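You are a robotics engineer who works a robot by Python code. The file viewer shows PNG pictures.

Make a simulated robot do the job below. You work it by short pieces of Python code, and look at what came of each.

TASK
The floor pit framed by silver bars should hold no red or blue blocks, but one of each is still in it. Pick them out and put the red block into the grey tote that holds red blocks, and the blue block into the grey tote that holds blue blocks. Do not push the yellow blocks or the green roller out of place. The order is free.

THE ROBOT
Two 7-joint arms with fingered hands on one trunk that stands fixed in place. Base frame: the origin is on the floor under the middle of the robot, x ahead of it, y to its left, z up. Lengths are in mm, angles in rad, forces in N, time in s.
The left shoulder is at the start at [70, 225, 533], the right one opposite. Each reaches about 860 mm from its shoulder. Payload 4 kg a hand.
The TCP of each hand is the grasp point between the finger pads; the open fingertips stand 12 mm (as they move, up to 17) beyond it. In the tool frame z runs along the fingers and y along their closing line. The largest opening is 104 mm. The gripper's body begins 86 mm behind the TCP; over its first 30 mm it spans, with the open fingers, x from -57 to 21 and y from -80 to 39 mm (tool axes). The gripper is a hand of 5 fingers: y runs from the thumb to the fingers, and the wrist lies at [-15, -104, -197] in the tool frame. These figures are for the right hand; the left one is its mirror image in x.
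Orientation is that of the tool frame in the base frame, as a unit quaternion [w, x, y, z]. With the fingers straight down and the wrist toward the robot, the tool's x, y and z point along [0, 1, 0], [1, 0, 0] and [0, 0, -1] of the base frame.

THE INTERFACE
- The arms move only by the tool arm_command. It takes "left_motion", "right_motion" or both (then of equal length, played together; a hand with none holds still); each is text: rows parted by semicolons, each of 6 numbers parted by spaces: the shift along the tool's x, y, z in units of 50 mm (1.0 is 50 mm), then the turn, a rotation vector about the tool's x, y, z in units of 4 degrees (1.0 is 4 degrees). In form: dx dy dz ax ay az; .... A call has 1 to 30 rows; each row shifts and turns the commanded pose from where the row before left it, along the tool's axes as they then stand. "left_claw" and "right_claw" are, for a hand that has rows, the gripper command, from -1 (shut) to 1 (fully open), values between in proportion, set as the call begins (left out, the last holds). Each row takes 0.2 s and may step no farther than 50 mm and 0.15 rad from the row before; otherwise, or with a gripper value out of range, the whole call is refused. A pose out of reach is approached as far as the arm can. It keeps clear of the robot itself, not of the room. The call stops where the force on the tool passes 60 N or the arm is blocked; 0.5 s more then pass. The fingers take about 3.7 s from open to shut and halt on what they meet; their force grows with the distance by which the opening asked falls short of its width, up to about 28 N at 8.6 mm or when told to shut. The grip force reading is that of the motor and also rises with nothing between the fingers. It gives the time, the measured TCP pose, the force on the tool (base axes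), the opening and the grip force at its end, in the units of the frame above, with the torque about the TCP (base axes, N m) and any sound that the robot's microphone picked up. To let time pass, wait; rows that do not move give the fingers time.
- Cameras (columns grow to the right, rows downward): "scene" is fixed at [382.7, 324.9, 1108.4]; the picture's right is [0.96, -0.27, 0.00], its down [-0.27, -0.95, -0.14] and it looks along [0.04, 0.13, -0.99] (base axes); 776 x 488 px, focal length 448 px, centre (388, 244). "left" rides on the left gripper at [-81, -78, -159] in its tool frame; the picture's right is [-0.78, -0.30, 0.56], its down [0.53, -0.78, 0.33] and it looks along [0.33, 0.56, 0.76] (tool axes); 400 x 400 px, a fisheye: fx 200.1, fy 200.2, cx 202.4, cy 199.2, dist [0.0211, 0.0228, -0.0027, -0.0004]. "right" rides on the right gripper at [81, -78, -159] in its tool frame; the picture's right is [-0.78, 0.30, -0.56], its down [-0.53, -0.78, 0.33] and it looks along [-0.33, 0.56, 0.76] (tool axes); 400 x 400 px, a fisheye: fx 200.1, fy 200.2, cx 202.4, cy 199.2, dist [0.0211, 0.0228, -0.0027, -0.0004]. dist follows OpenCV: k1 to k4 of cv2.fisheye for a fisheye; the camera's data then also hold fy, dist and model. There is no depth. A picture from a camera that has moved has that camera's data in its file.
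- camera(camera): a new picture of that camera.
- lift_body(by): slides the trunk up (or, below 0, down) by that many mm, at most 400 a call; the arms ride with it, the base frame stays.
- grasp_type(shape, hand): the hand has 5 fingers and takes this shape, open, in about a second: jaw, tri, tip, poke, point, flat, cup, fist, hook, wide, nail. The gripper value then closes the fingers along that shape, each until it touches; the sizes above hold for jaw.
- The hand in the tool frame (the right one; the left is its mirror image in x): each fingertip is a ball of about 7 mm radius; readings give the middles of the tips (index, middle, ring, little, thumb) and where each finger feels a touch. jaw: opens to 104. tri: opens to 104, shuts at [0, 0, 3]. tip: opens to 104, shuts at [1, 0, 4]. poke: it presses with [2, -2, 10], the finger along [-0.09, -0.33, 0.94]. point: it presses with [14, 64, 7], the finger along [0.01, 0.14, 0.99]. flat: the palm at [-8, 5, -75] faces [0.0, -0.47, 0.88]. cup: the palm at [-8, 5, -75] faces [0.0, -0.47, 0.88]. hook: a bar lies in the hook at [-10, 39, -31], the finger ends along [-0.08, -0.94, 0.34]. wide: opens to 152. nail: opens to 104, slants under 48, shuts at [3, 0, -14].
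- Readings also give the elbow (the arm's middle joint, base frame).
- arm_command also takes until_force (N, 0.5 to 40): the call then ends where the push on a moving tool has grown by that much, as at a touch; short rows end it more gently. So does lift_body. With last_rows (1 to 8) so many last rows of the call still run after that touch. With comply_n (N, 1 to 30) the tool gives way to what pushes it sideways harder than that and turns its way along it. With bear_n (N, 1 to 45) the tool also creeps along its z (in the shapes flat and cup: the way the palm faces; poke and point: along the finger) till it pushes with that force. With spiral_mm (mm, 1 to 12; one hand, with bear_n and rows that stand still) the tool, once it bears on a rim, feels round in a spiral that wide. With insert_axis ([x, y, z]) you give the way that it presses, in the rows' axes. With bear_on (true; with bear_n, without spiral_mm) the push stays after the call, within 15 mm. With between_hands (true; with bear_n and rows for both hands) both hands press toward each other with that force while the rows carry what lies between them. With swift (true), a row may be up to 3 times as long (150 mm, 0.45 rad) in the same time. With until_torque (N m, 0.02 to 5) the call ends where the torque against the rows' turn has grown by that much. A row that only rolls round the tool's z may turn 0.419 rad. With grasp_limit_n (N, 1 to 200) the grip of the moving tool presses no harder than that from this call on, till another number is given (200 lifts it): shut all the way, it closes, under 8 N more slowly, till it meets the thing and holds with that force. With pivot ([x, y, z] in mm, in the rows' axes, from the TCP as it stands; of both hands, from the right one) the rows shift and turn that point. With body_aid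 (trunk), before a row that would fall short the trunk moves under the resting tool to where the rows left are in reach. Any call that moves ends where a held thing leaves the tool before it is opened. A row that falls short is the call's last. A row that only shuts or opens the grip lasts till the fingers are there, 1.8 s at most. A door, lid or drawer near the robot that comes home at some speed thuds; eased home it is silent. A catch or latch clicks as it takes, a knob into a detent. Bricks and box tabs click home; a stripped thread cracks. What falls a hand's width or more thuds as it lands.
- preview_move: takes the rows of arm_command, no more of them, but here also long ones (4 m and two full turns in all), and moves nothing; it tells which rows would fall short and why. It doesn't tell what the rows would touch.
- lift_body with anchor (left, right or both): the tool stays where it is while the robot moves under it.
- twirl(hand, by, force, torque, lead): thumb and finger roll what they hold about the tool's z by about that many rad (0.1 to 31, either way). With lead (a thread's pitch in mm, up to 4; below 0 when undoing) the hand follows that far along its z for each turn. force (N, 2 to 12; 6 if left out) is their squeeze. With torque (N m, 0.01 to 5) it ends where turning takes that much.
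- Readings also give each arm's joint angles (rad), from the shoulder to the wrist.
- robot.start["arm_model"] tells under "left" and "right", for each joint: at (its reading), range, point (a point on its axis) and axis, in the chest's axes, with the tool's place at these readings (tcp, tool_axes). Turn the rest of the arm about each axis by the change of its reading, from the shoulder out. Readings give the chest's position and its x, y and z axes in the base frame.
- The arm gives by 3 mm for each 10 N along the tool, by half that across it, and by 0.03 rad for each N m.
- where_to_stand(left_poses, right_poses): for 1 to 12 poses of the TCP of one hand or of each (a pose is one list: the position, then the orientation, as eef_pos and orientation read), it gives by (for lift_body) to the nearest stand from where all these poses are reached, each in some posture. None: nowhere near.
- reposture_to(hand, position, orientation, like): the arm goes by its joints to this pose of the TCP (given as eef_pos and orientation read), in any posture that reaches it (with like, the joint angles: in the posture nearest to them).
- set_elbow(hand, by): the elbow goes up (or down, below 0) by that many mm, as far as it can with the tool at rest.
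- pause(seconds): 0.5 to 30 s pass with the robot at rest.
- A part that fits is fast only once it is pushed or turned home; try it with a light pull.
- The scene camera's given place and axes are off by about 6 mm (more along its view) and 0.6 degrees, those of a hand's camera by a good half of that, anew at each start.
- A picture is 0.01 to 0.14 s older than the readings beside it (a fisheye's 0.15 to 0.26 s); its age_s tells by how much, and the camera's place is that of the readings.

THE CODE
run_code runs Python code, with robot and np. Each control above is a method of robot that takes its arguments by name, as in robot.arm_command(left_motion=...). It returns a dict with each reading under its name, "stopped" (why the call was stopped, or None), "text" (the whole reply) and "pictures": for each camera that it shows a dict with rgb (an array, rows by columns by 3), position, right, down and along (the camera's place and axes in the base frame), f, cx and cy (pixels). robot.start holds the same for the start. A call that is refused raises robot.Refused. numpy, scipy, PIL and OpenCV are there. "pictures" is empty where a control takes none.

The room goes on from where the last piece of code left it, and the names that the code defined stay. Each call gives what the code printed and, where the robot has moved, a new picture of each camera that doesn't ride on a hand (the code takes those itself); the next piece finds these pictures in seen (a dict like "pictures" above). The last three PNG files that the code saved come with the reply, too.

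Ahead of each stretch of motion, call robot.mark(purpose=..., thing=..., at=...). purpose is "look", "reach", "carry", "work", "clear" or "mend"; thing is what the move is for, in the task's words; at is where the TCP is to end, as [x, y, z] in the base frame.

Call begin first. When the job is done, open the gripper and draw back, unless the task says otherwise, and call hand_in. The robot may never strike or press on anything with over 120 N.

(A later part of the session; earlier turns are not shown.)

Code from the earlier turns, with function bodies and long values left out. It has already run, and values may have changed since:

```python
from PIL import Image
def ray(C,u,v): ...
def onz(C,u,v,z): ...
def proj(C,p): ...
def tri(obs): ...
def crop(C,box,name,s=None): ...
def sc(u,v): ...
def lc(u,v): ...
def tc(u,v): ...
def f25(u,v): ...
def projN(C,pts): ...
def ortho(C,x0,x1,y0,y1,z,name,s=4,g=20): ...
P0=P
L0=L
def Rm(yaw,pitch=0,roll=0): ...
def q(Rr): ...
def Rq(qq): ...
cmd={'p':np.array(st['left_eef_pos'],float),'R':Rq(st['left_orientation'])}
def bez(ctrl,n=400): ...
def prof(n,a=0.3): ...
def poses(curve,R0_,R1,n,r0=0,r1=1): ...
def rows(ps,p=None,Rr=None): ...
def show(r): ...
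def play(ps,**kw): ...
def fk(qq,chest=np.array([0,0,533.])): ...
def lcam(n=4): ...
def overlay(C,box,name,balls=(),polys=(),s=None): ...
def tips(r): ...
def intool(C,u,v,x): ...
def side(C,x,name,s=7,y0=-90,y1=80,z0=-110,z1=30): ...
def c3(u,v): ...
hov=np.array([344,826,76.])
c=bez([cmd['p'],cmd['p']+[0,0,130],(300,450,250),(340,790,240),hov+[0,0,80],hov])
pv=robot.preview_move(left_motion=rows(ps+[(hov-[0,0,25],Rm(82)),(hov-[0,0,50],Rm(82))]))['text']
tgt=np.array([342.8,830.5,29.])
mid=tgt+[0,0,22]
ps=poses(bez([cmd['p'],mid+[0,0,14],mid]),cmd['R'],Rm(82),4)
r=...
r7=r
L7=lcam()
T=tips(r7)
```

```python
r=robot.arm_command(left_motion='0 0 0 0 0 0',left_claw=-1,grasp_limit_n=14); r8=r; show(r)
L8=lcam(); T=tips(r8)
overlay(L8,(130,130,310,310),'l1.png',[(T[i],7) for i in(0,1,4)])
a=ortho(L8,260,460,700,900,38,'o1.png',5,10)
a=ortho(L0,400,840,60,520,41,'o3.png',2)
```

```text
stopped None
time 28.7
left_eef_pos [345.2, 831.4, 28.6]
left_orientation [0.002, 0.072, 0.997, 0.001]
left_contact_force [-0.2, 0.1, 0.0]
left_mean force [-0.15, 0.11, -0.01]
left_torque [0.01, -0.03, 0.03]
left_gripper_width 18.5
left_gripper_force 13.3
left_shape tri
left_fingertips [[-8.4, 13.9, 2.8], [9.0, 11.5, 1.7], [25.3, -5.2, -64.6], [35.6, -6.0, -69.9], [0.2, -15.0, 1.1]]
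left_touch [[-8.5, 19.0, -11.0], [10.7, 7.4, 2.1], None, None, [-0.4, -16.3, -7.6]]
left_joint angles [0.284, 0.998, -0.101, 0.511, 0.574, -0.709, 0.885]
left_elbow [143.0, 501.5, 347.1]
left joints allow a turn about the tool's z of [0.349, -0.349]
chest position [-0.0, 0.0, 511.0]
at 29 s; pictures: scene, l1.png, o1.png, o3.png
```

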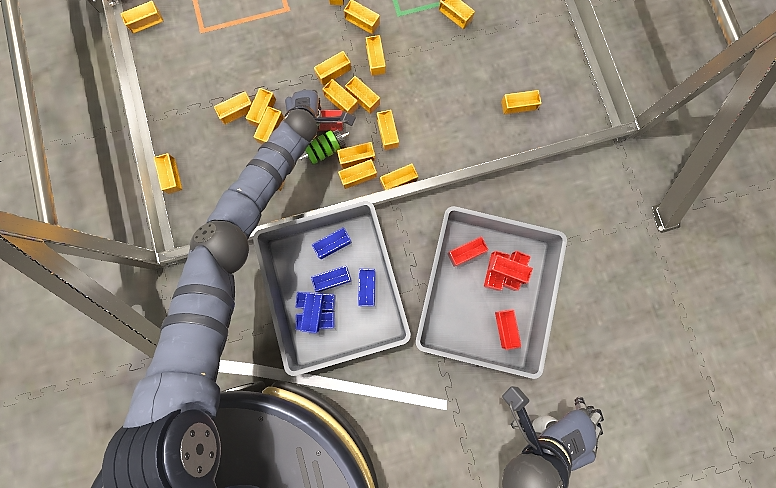

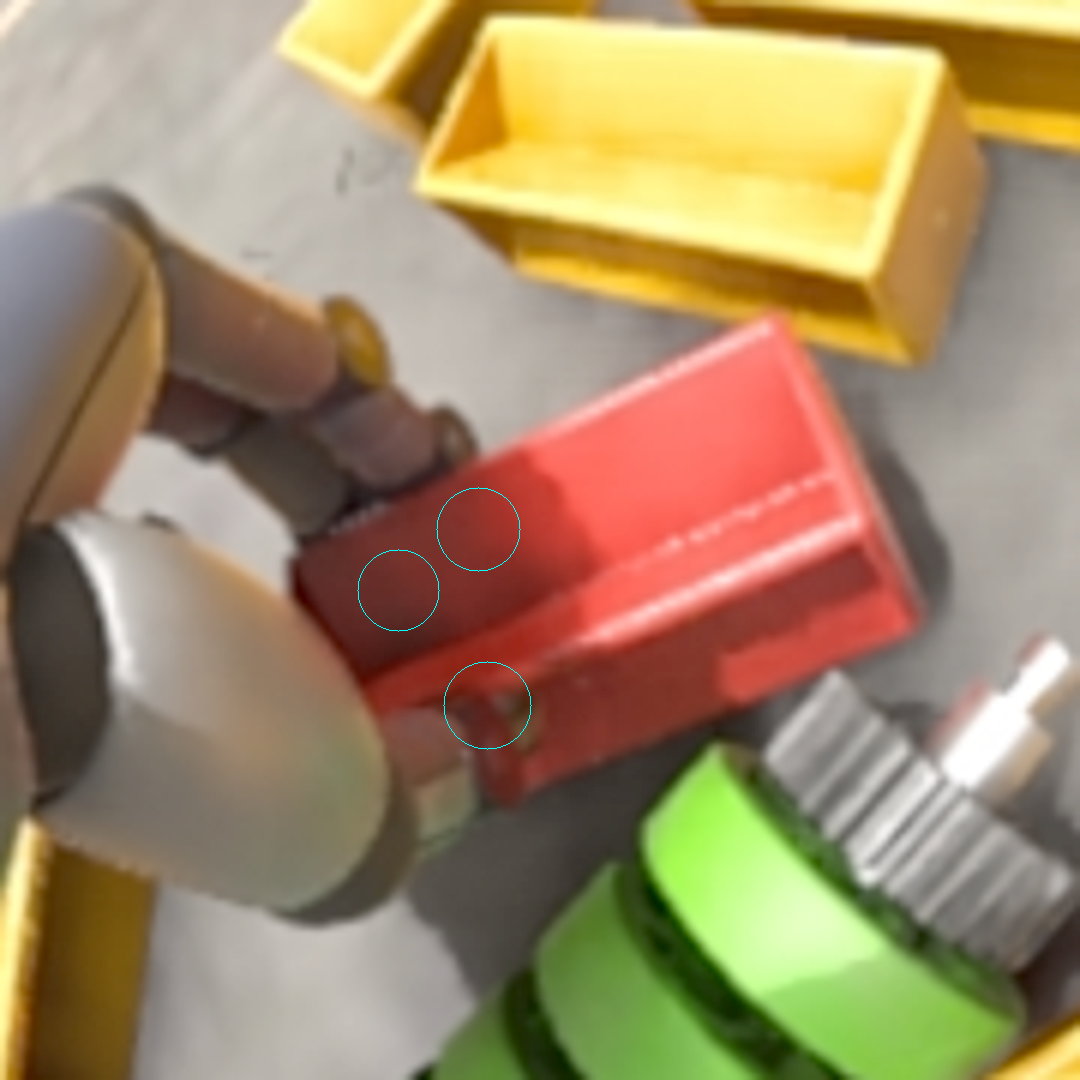

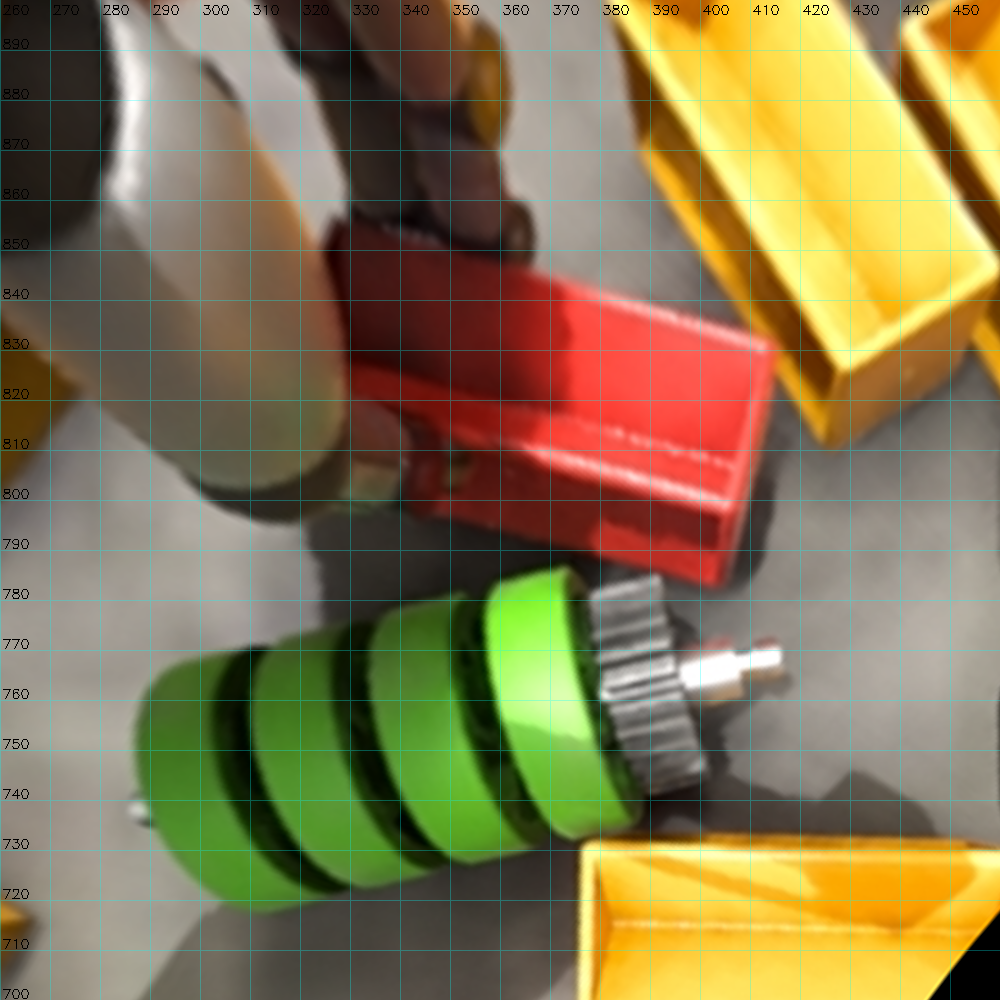

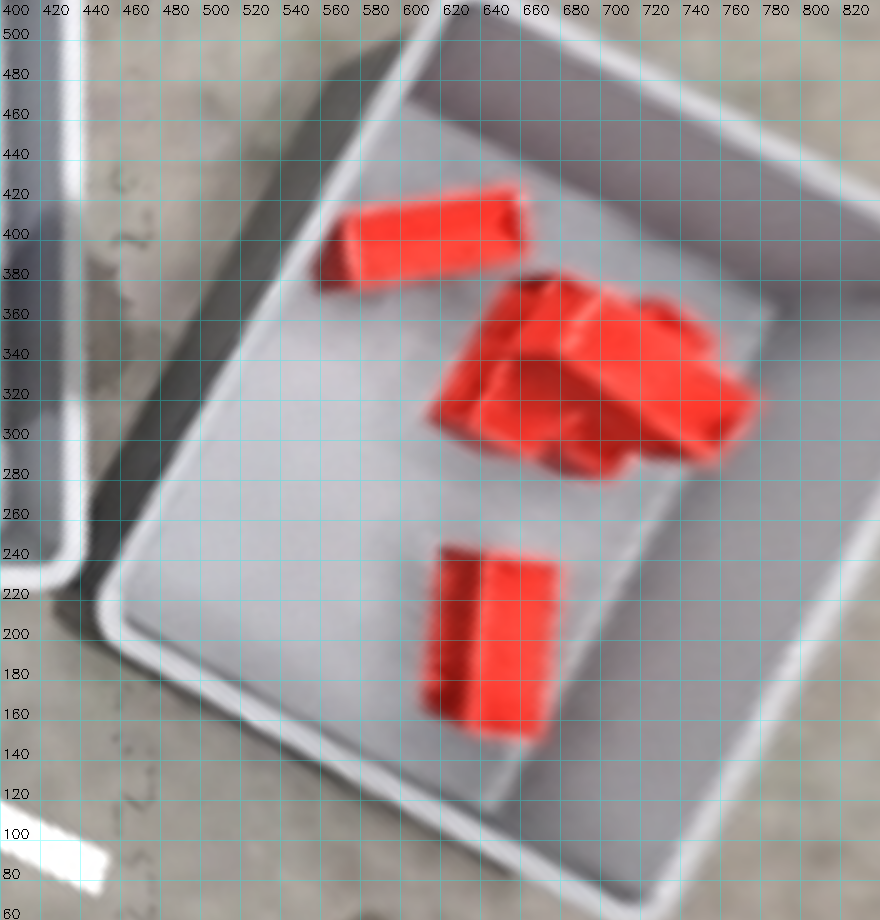

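```python
robot.mark(purpose='carry',thing='red block',at=[573,272,32])
cmd['p']=np.array([344.,831,29.]); e=np.array([573,272,75.])
c=bez([cmd['p'],cmd['p']+[0,0,90],cmd['p']+[0,0,170],(370,770,230),(560,310,250),e+[0,0,150],e])
ps=poses(c,cmd['R'],Rm(25),24,.14,.88)
print(np.array([p for p,_ in ps]))
pv=robot.preview_move(left_motion=rows(ps+[(e-[0,0,48],Rm(25))]))['text']; print(pv)
ok=all(p[2]>165 for p in c if 330<p[1]<640); print(ok)
if pv.startswith('every row') and ok:
    r=play(ps); r9=r
    L9=lcam(); T=tips(r9)
    overlay(L9,(60,60,380,380),'l1.png',[(T[i],7) for i in(0,1,4)])
    a=ortho(L9,440,720,120,400,41,'o1.png',3.5)
```

```text
[[344.  831.   38.3]
 [344.1 830.9  52.9]
 [344.4 830.1  72.6]
 [345.7 827.   97.4]
 [349.7 817.4 125.8]
 [358.4 796.4 152.9]
 [371.7 764.5 174.4]
 [387.6 726.2 190. ]
 [404.  686.3 200.8]
 [420.8 645.8 208.5]
 [437.6 604.9 213.8]
 [454.5 563.9 217.2]
 [471.3 522.8 218.8]
 [488.2 481.6 218.6]
 [505.  440.5 216.3]
 [521.7 399.6 211.2]
 [538.1 359.4 202.1]
 [552.4 324.  187.8]
 [563.2 297.1 167.4]
 [569.4 281.3 142.5]
 [572.  274.7 118.5]
 [572.8 272.6  98.8]
 [573.  272.1  84.3]
 [573.  272.   75. ]]
rows 25 max step 48.0 mm 0.075 rad
every row is in reach
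left fingertips at the last pose, as now bent (base frame): [[589.0, 269.0, 24.0], [579.0, 284.0, 25.0], [556.0, 291.0, 92.0], [552.0, 301.0, 97.0], [560.0, 265.0, 26.0]]
True
rows 24 max step 44.5 mm 0.075 rad
stopped None
time 34.0
left_eef_pos [573.5, 270.4, 74.1]
left_orientation [0.002, 0.539, 0.842, 0.0]
left_contact_force [-0.5, 0.1, -0.5]
left_torque [0.0, 0.01, 0.01]
left_gripper_width 18.2
left_gripper_force 13.9
left_shape tri
left_fingertips [[-8.4, 13.9, 2.8], [9.0, 11.5, 1.7], [25.0, -3.9, -65.8], [37.6, -4.3, -70.8], [0.2, -13.5, 1.8]]
left_touch [[-10.0, 19.3, -10.8], [11.0, 7.9, 3.1], None, None, [0.0, -16.3, -8.8]]
left_joint angles [0.469, 0.621, -0.719, 1.632, 0.19, -1.293, 1.108]
left_elbow [207.2, 408.0, 271.3]
left joints allow a turn about the tool's z of [2.618, -2.269]
chest position [0.1, -0.3, 511.2]
chest axes: [[1.0, 0.0, -0.0002], [0.0, 1.0, -0.0001], [0.0002, 0.0001, 1.0]]
at 34 s; pictures: scene, l1.png, o1.png
```

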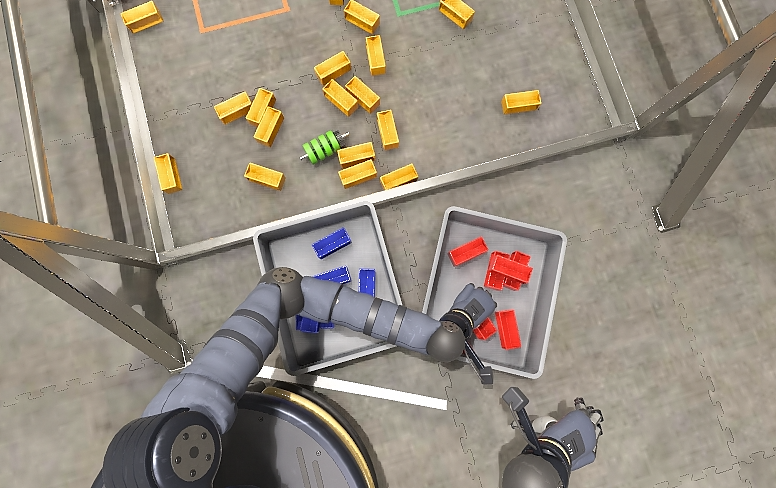

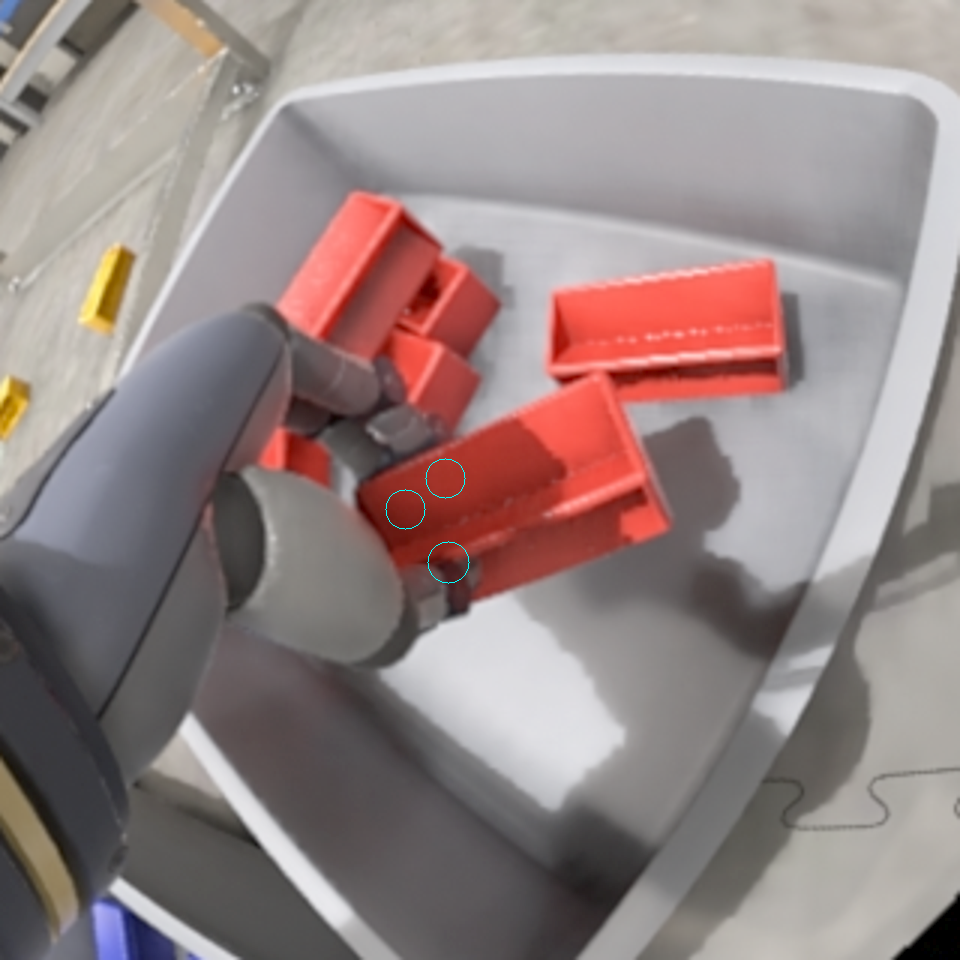

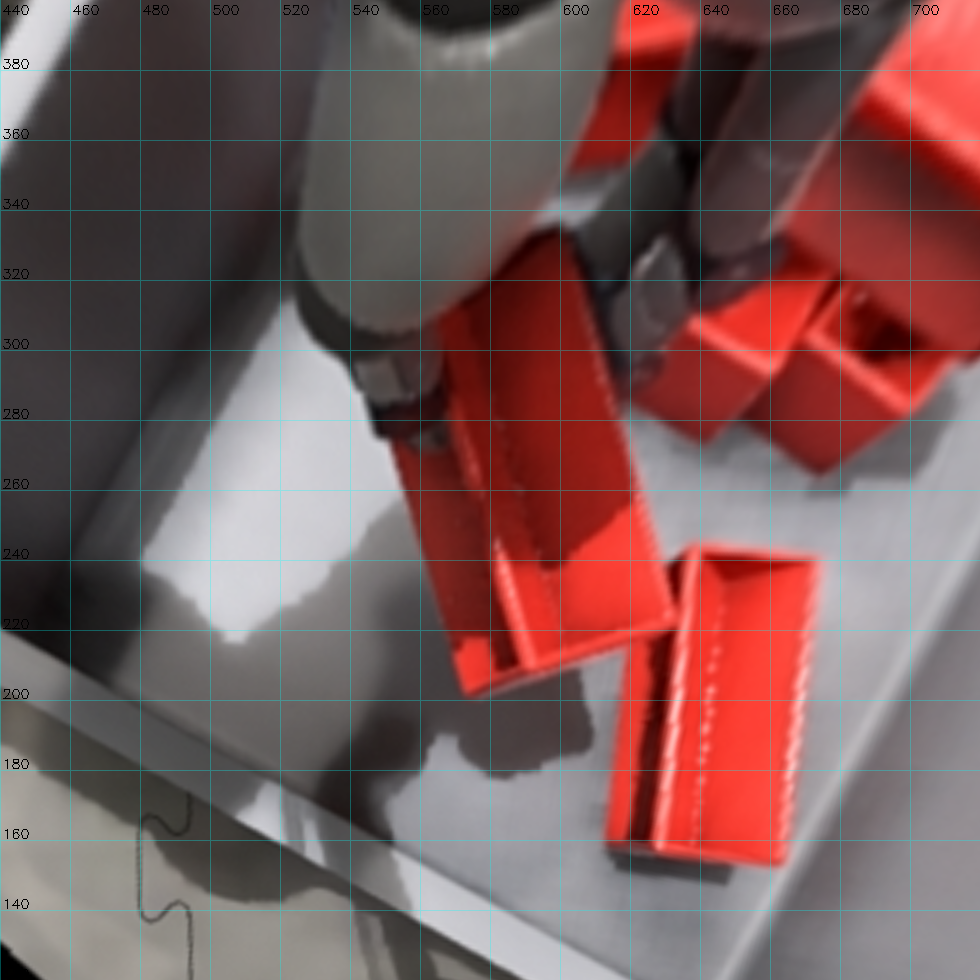

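```python
tgt=np.array([573,272,29.])
ps=poses(bez([cmd['p'],tgt]),cmd['R'],cmd['R'],7)
r=play(ps,until_force=2.5); r10=r
L10=lcam(); T=tips(r10)
overlay(L10,(60,60,380,380),'l1.png',[(T[i],7) for i in(0,1,4)])
```

```text
rows 7 max step 8.8 mm 0.000 rad
stopped None
time 36.4
left_eef_pos [574.2, 270.3, 29.6]
left_orientation [0.004, 0.539, 0.842, 0.0]
left_contact_force [0.5, -0.2, 0.9]
left_torque [-0.08, -0.03, 0.0]
left_gripper_width 17.2
left_gripper_force 13.8
left_shape tri
left_fingertips [[-7.7, 14.7, 3.7], [9.0, 11.5, 1.7], [25.0, -3.9, -65.8], [37.6, -4.3, -70.8], [0.3, -15.1, 2.0]]
left_touch [[-8.5, 18.1, -11.5], [9.3, 7.9, -1.3], None, None, [-0.3, -16.6, -9.3]]
left_joint angles [0.442, 0.588, -0.752, 1.518, 0.14, -1.175, 1.141]
left_elbow [202.8, 396.6, 261.6]
left joints allow a turn about the tool's z of [2.443, -1.92]
chest position [-0.5, 0.7, 512.2]
chest axes: [[1.0, 0.0, 0.0], [0.0, 1.0, -0.0001], [0.0, 0.0001, 1.0]]
at 36 s; pictures: scene, l1.png
```

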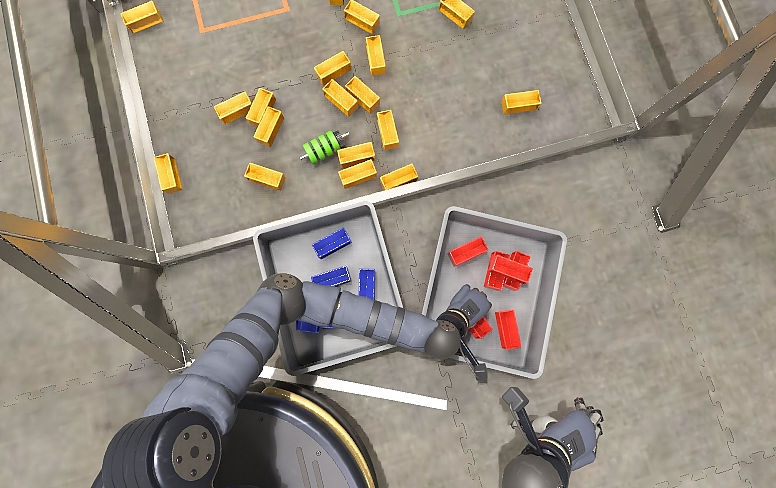

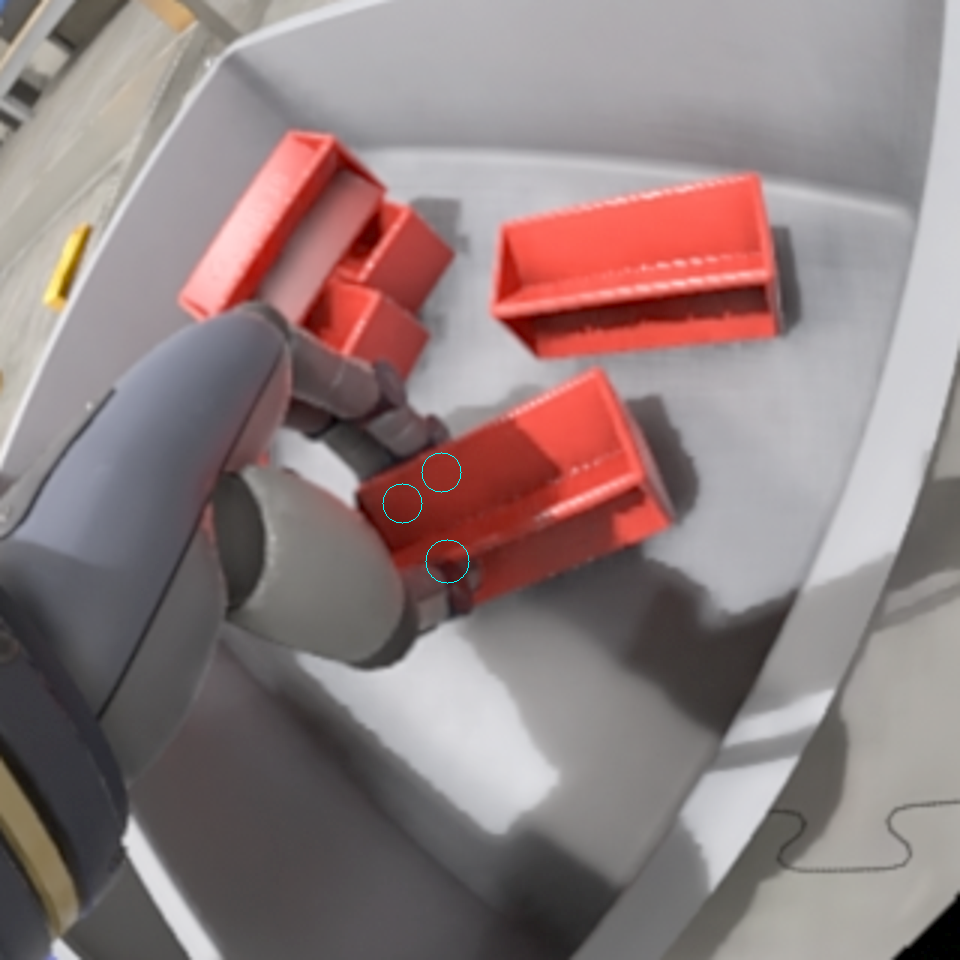

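```python
end=np.array([500,330,290.])
robot.mark(purpose='clear',thing='red block',at=list(end))
r=robot.arm_command(left_motion='0 0 0 0 0 0',left_claw=0.0); print(r['left_gripper_width'],r.get('left_touch'))
ps=poses(bez([cmd['p'],cmd['p']+[0,0,130],cmd['p']+[0,0,210],end]),cmd['R'],cmd['R'],11)
pv=robot.preview_move(left_motion=rows(ps))['text']; print(pv)
if r['left_gripper_width']>48 and pv.startswith('every row'):
    r=play(ps,left_claw=1.0)
S=robot.camera(camera='scene')['pictures']['scene']
Image.fromarray(np.clip(np.abs(S['rgb'].astype(int)-P0['rgb'])*2,0,255).astype('u1')).resize((1552,976)).save('diff.png')
L11=lcam(); crop(L11,(0,0,400,400),'left.png',3)
```

```text
50.9 None
rows 11 max step 36.0 mm 0.000 rad
every row is in reach
left fingertips at the last pose, as now bent (base frame): [[531.0, 335.0, 286.0], [525.0, 351.0, 286.0], [482.0, 349.0, 345.0], [477.0, 359.0, 352.0], [469.0, 315.0, 286.0]]
rows 11 max step 36.0 mm 0.000 rad
stopped None
time 40.7
left_eef_pos [497.4, 327.9, 289.7]
left_orientation [0.003, 0.54, 0.842, 0.0]
left_contact_force [-0.9, -1.2, -0.6]
left_torque [-0.02, -0.03, 0.0]
left_gripper_width 102.9
left_gripper_force 0.0
left_shape tri
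left_fingertips [[-7.7, 57.0, 4.2], [9.0, 59.4, 4.8], [26.3, -7.0, -54.9], [36.2, -8.6, -62.3], [0.9, -59.9, 2.6]]
left_joint angles [0.56, 0.956, -0.414, 2.168, 0.623, -1.751, 1.044]
left_elbow [188.6, 491.9, 359.2]
left joints allow a turn about the tool's z of [4.014, -1.745]
chest position [0.9, -0.1, 510.4]
chest axes: [[1.0, 0.0, -0.0002], [0.0, 1.0, -0.0002], [0.0002, 0.0002, 1.0]]
at 41 s; pictures: scene, diff.png, left.png
```

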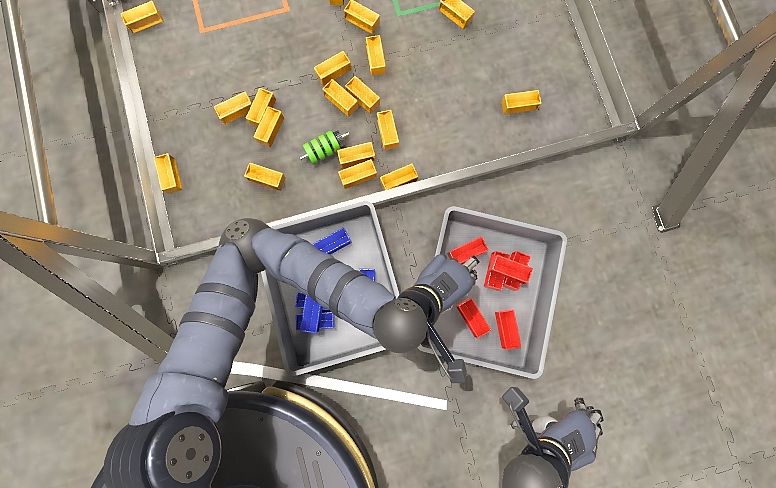

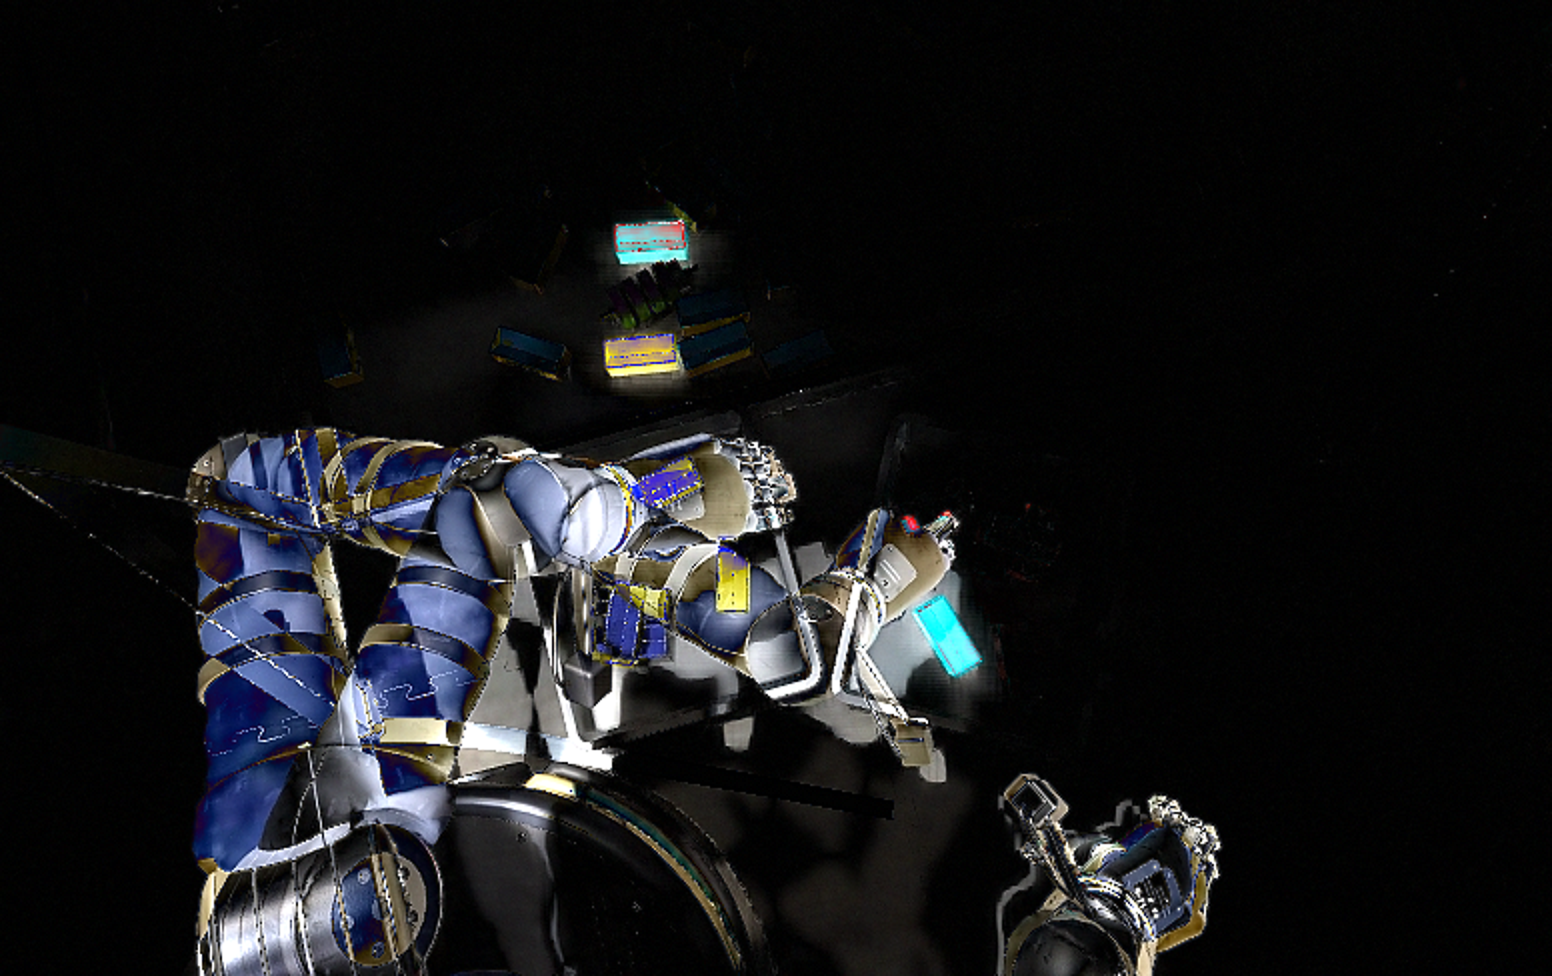

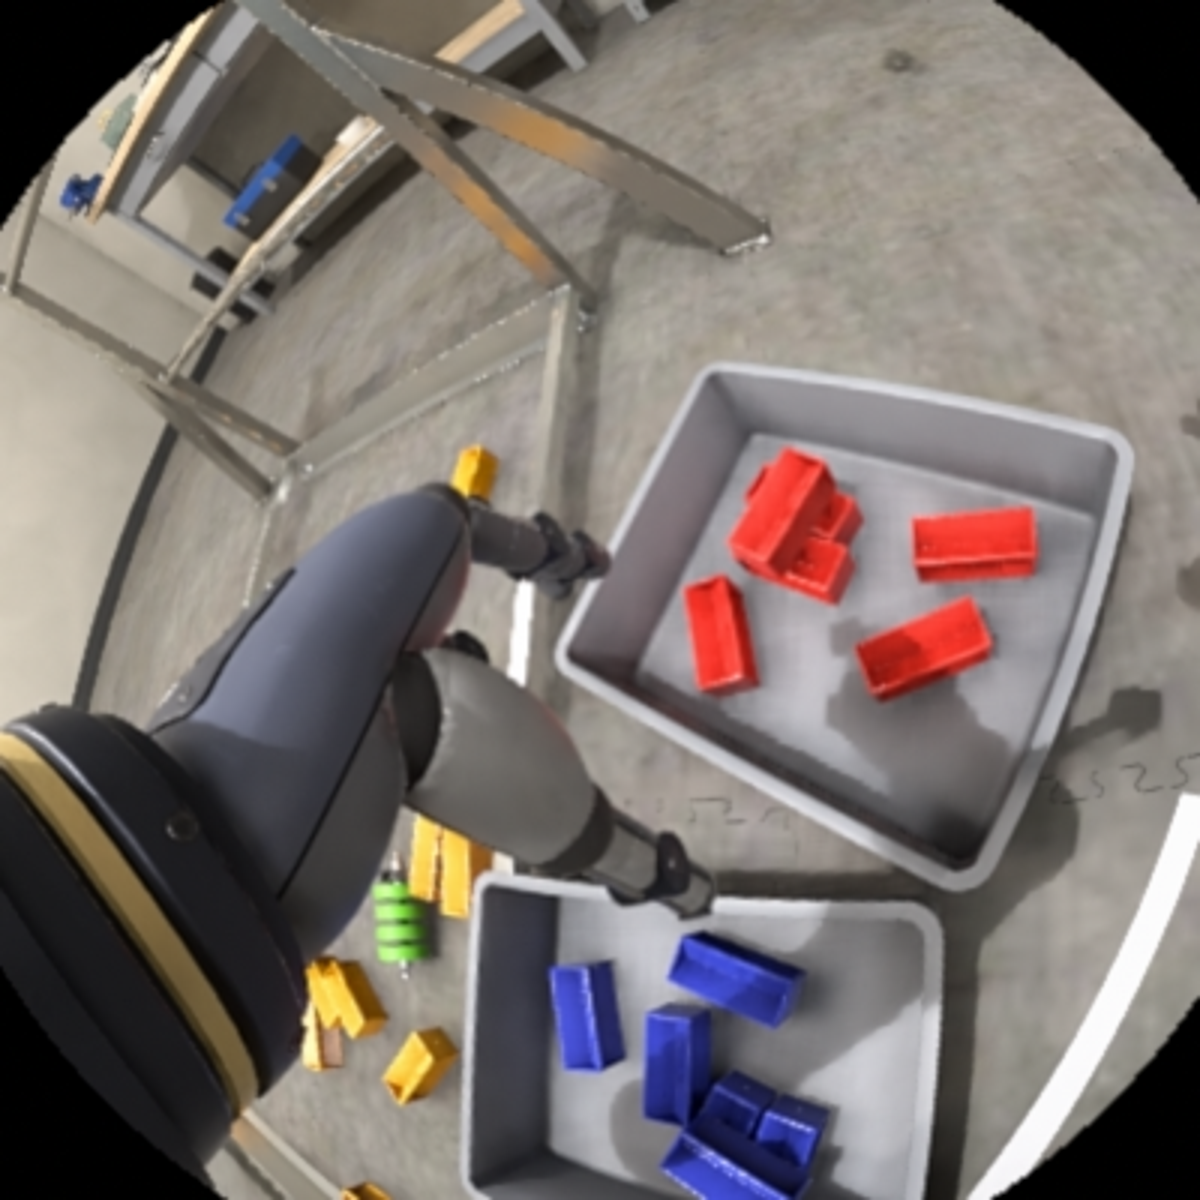

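```python
a=ortho(P0,130,400,250,560,41,'o1.png',2); b=ortho(S,130,400,250,560,41,'o1.png',2)
Image.fromarray(np.hstack([a,b])).save('o1.png')
```

```text
at 41 s; pictures: o1.png
```

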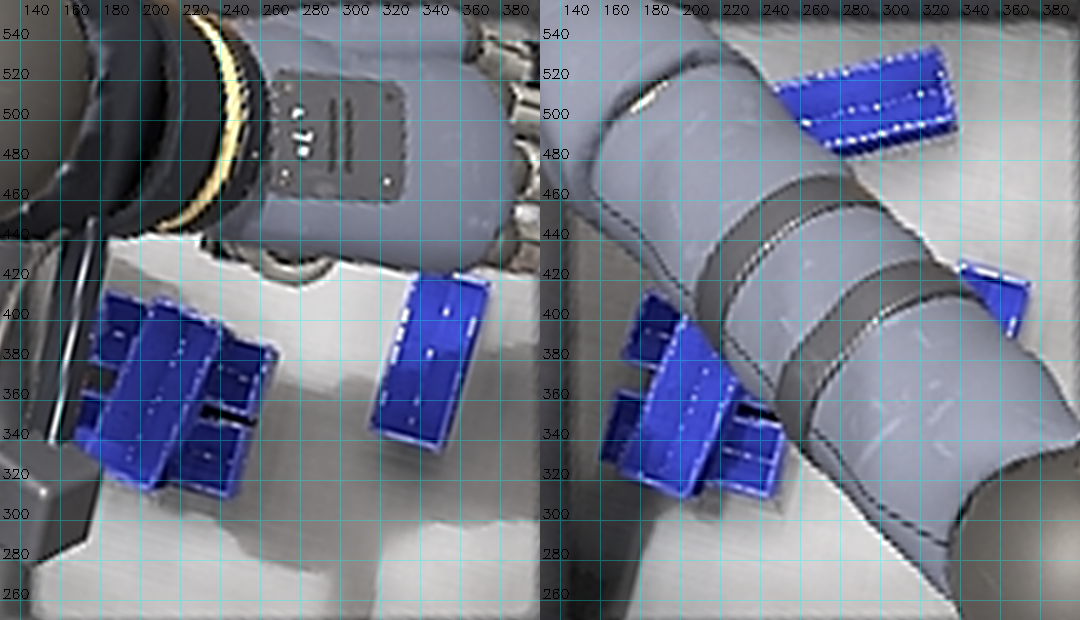

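Request:
hand_in()

```text
Handed in.
```

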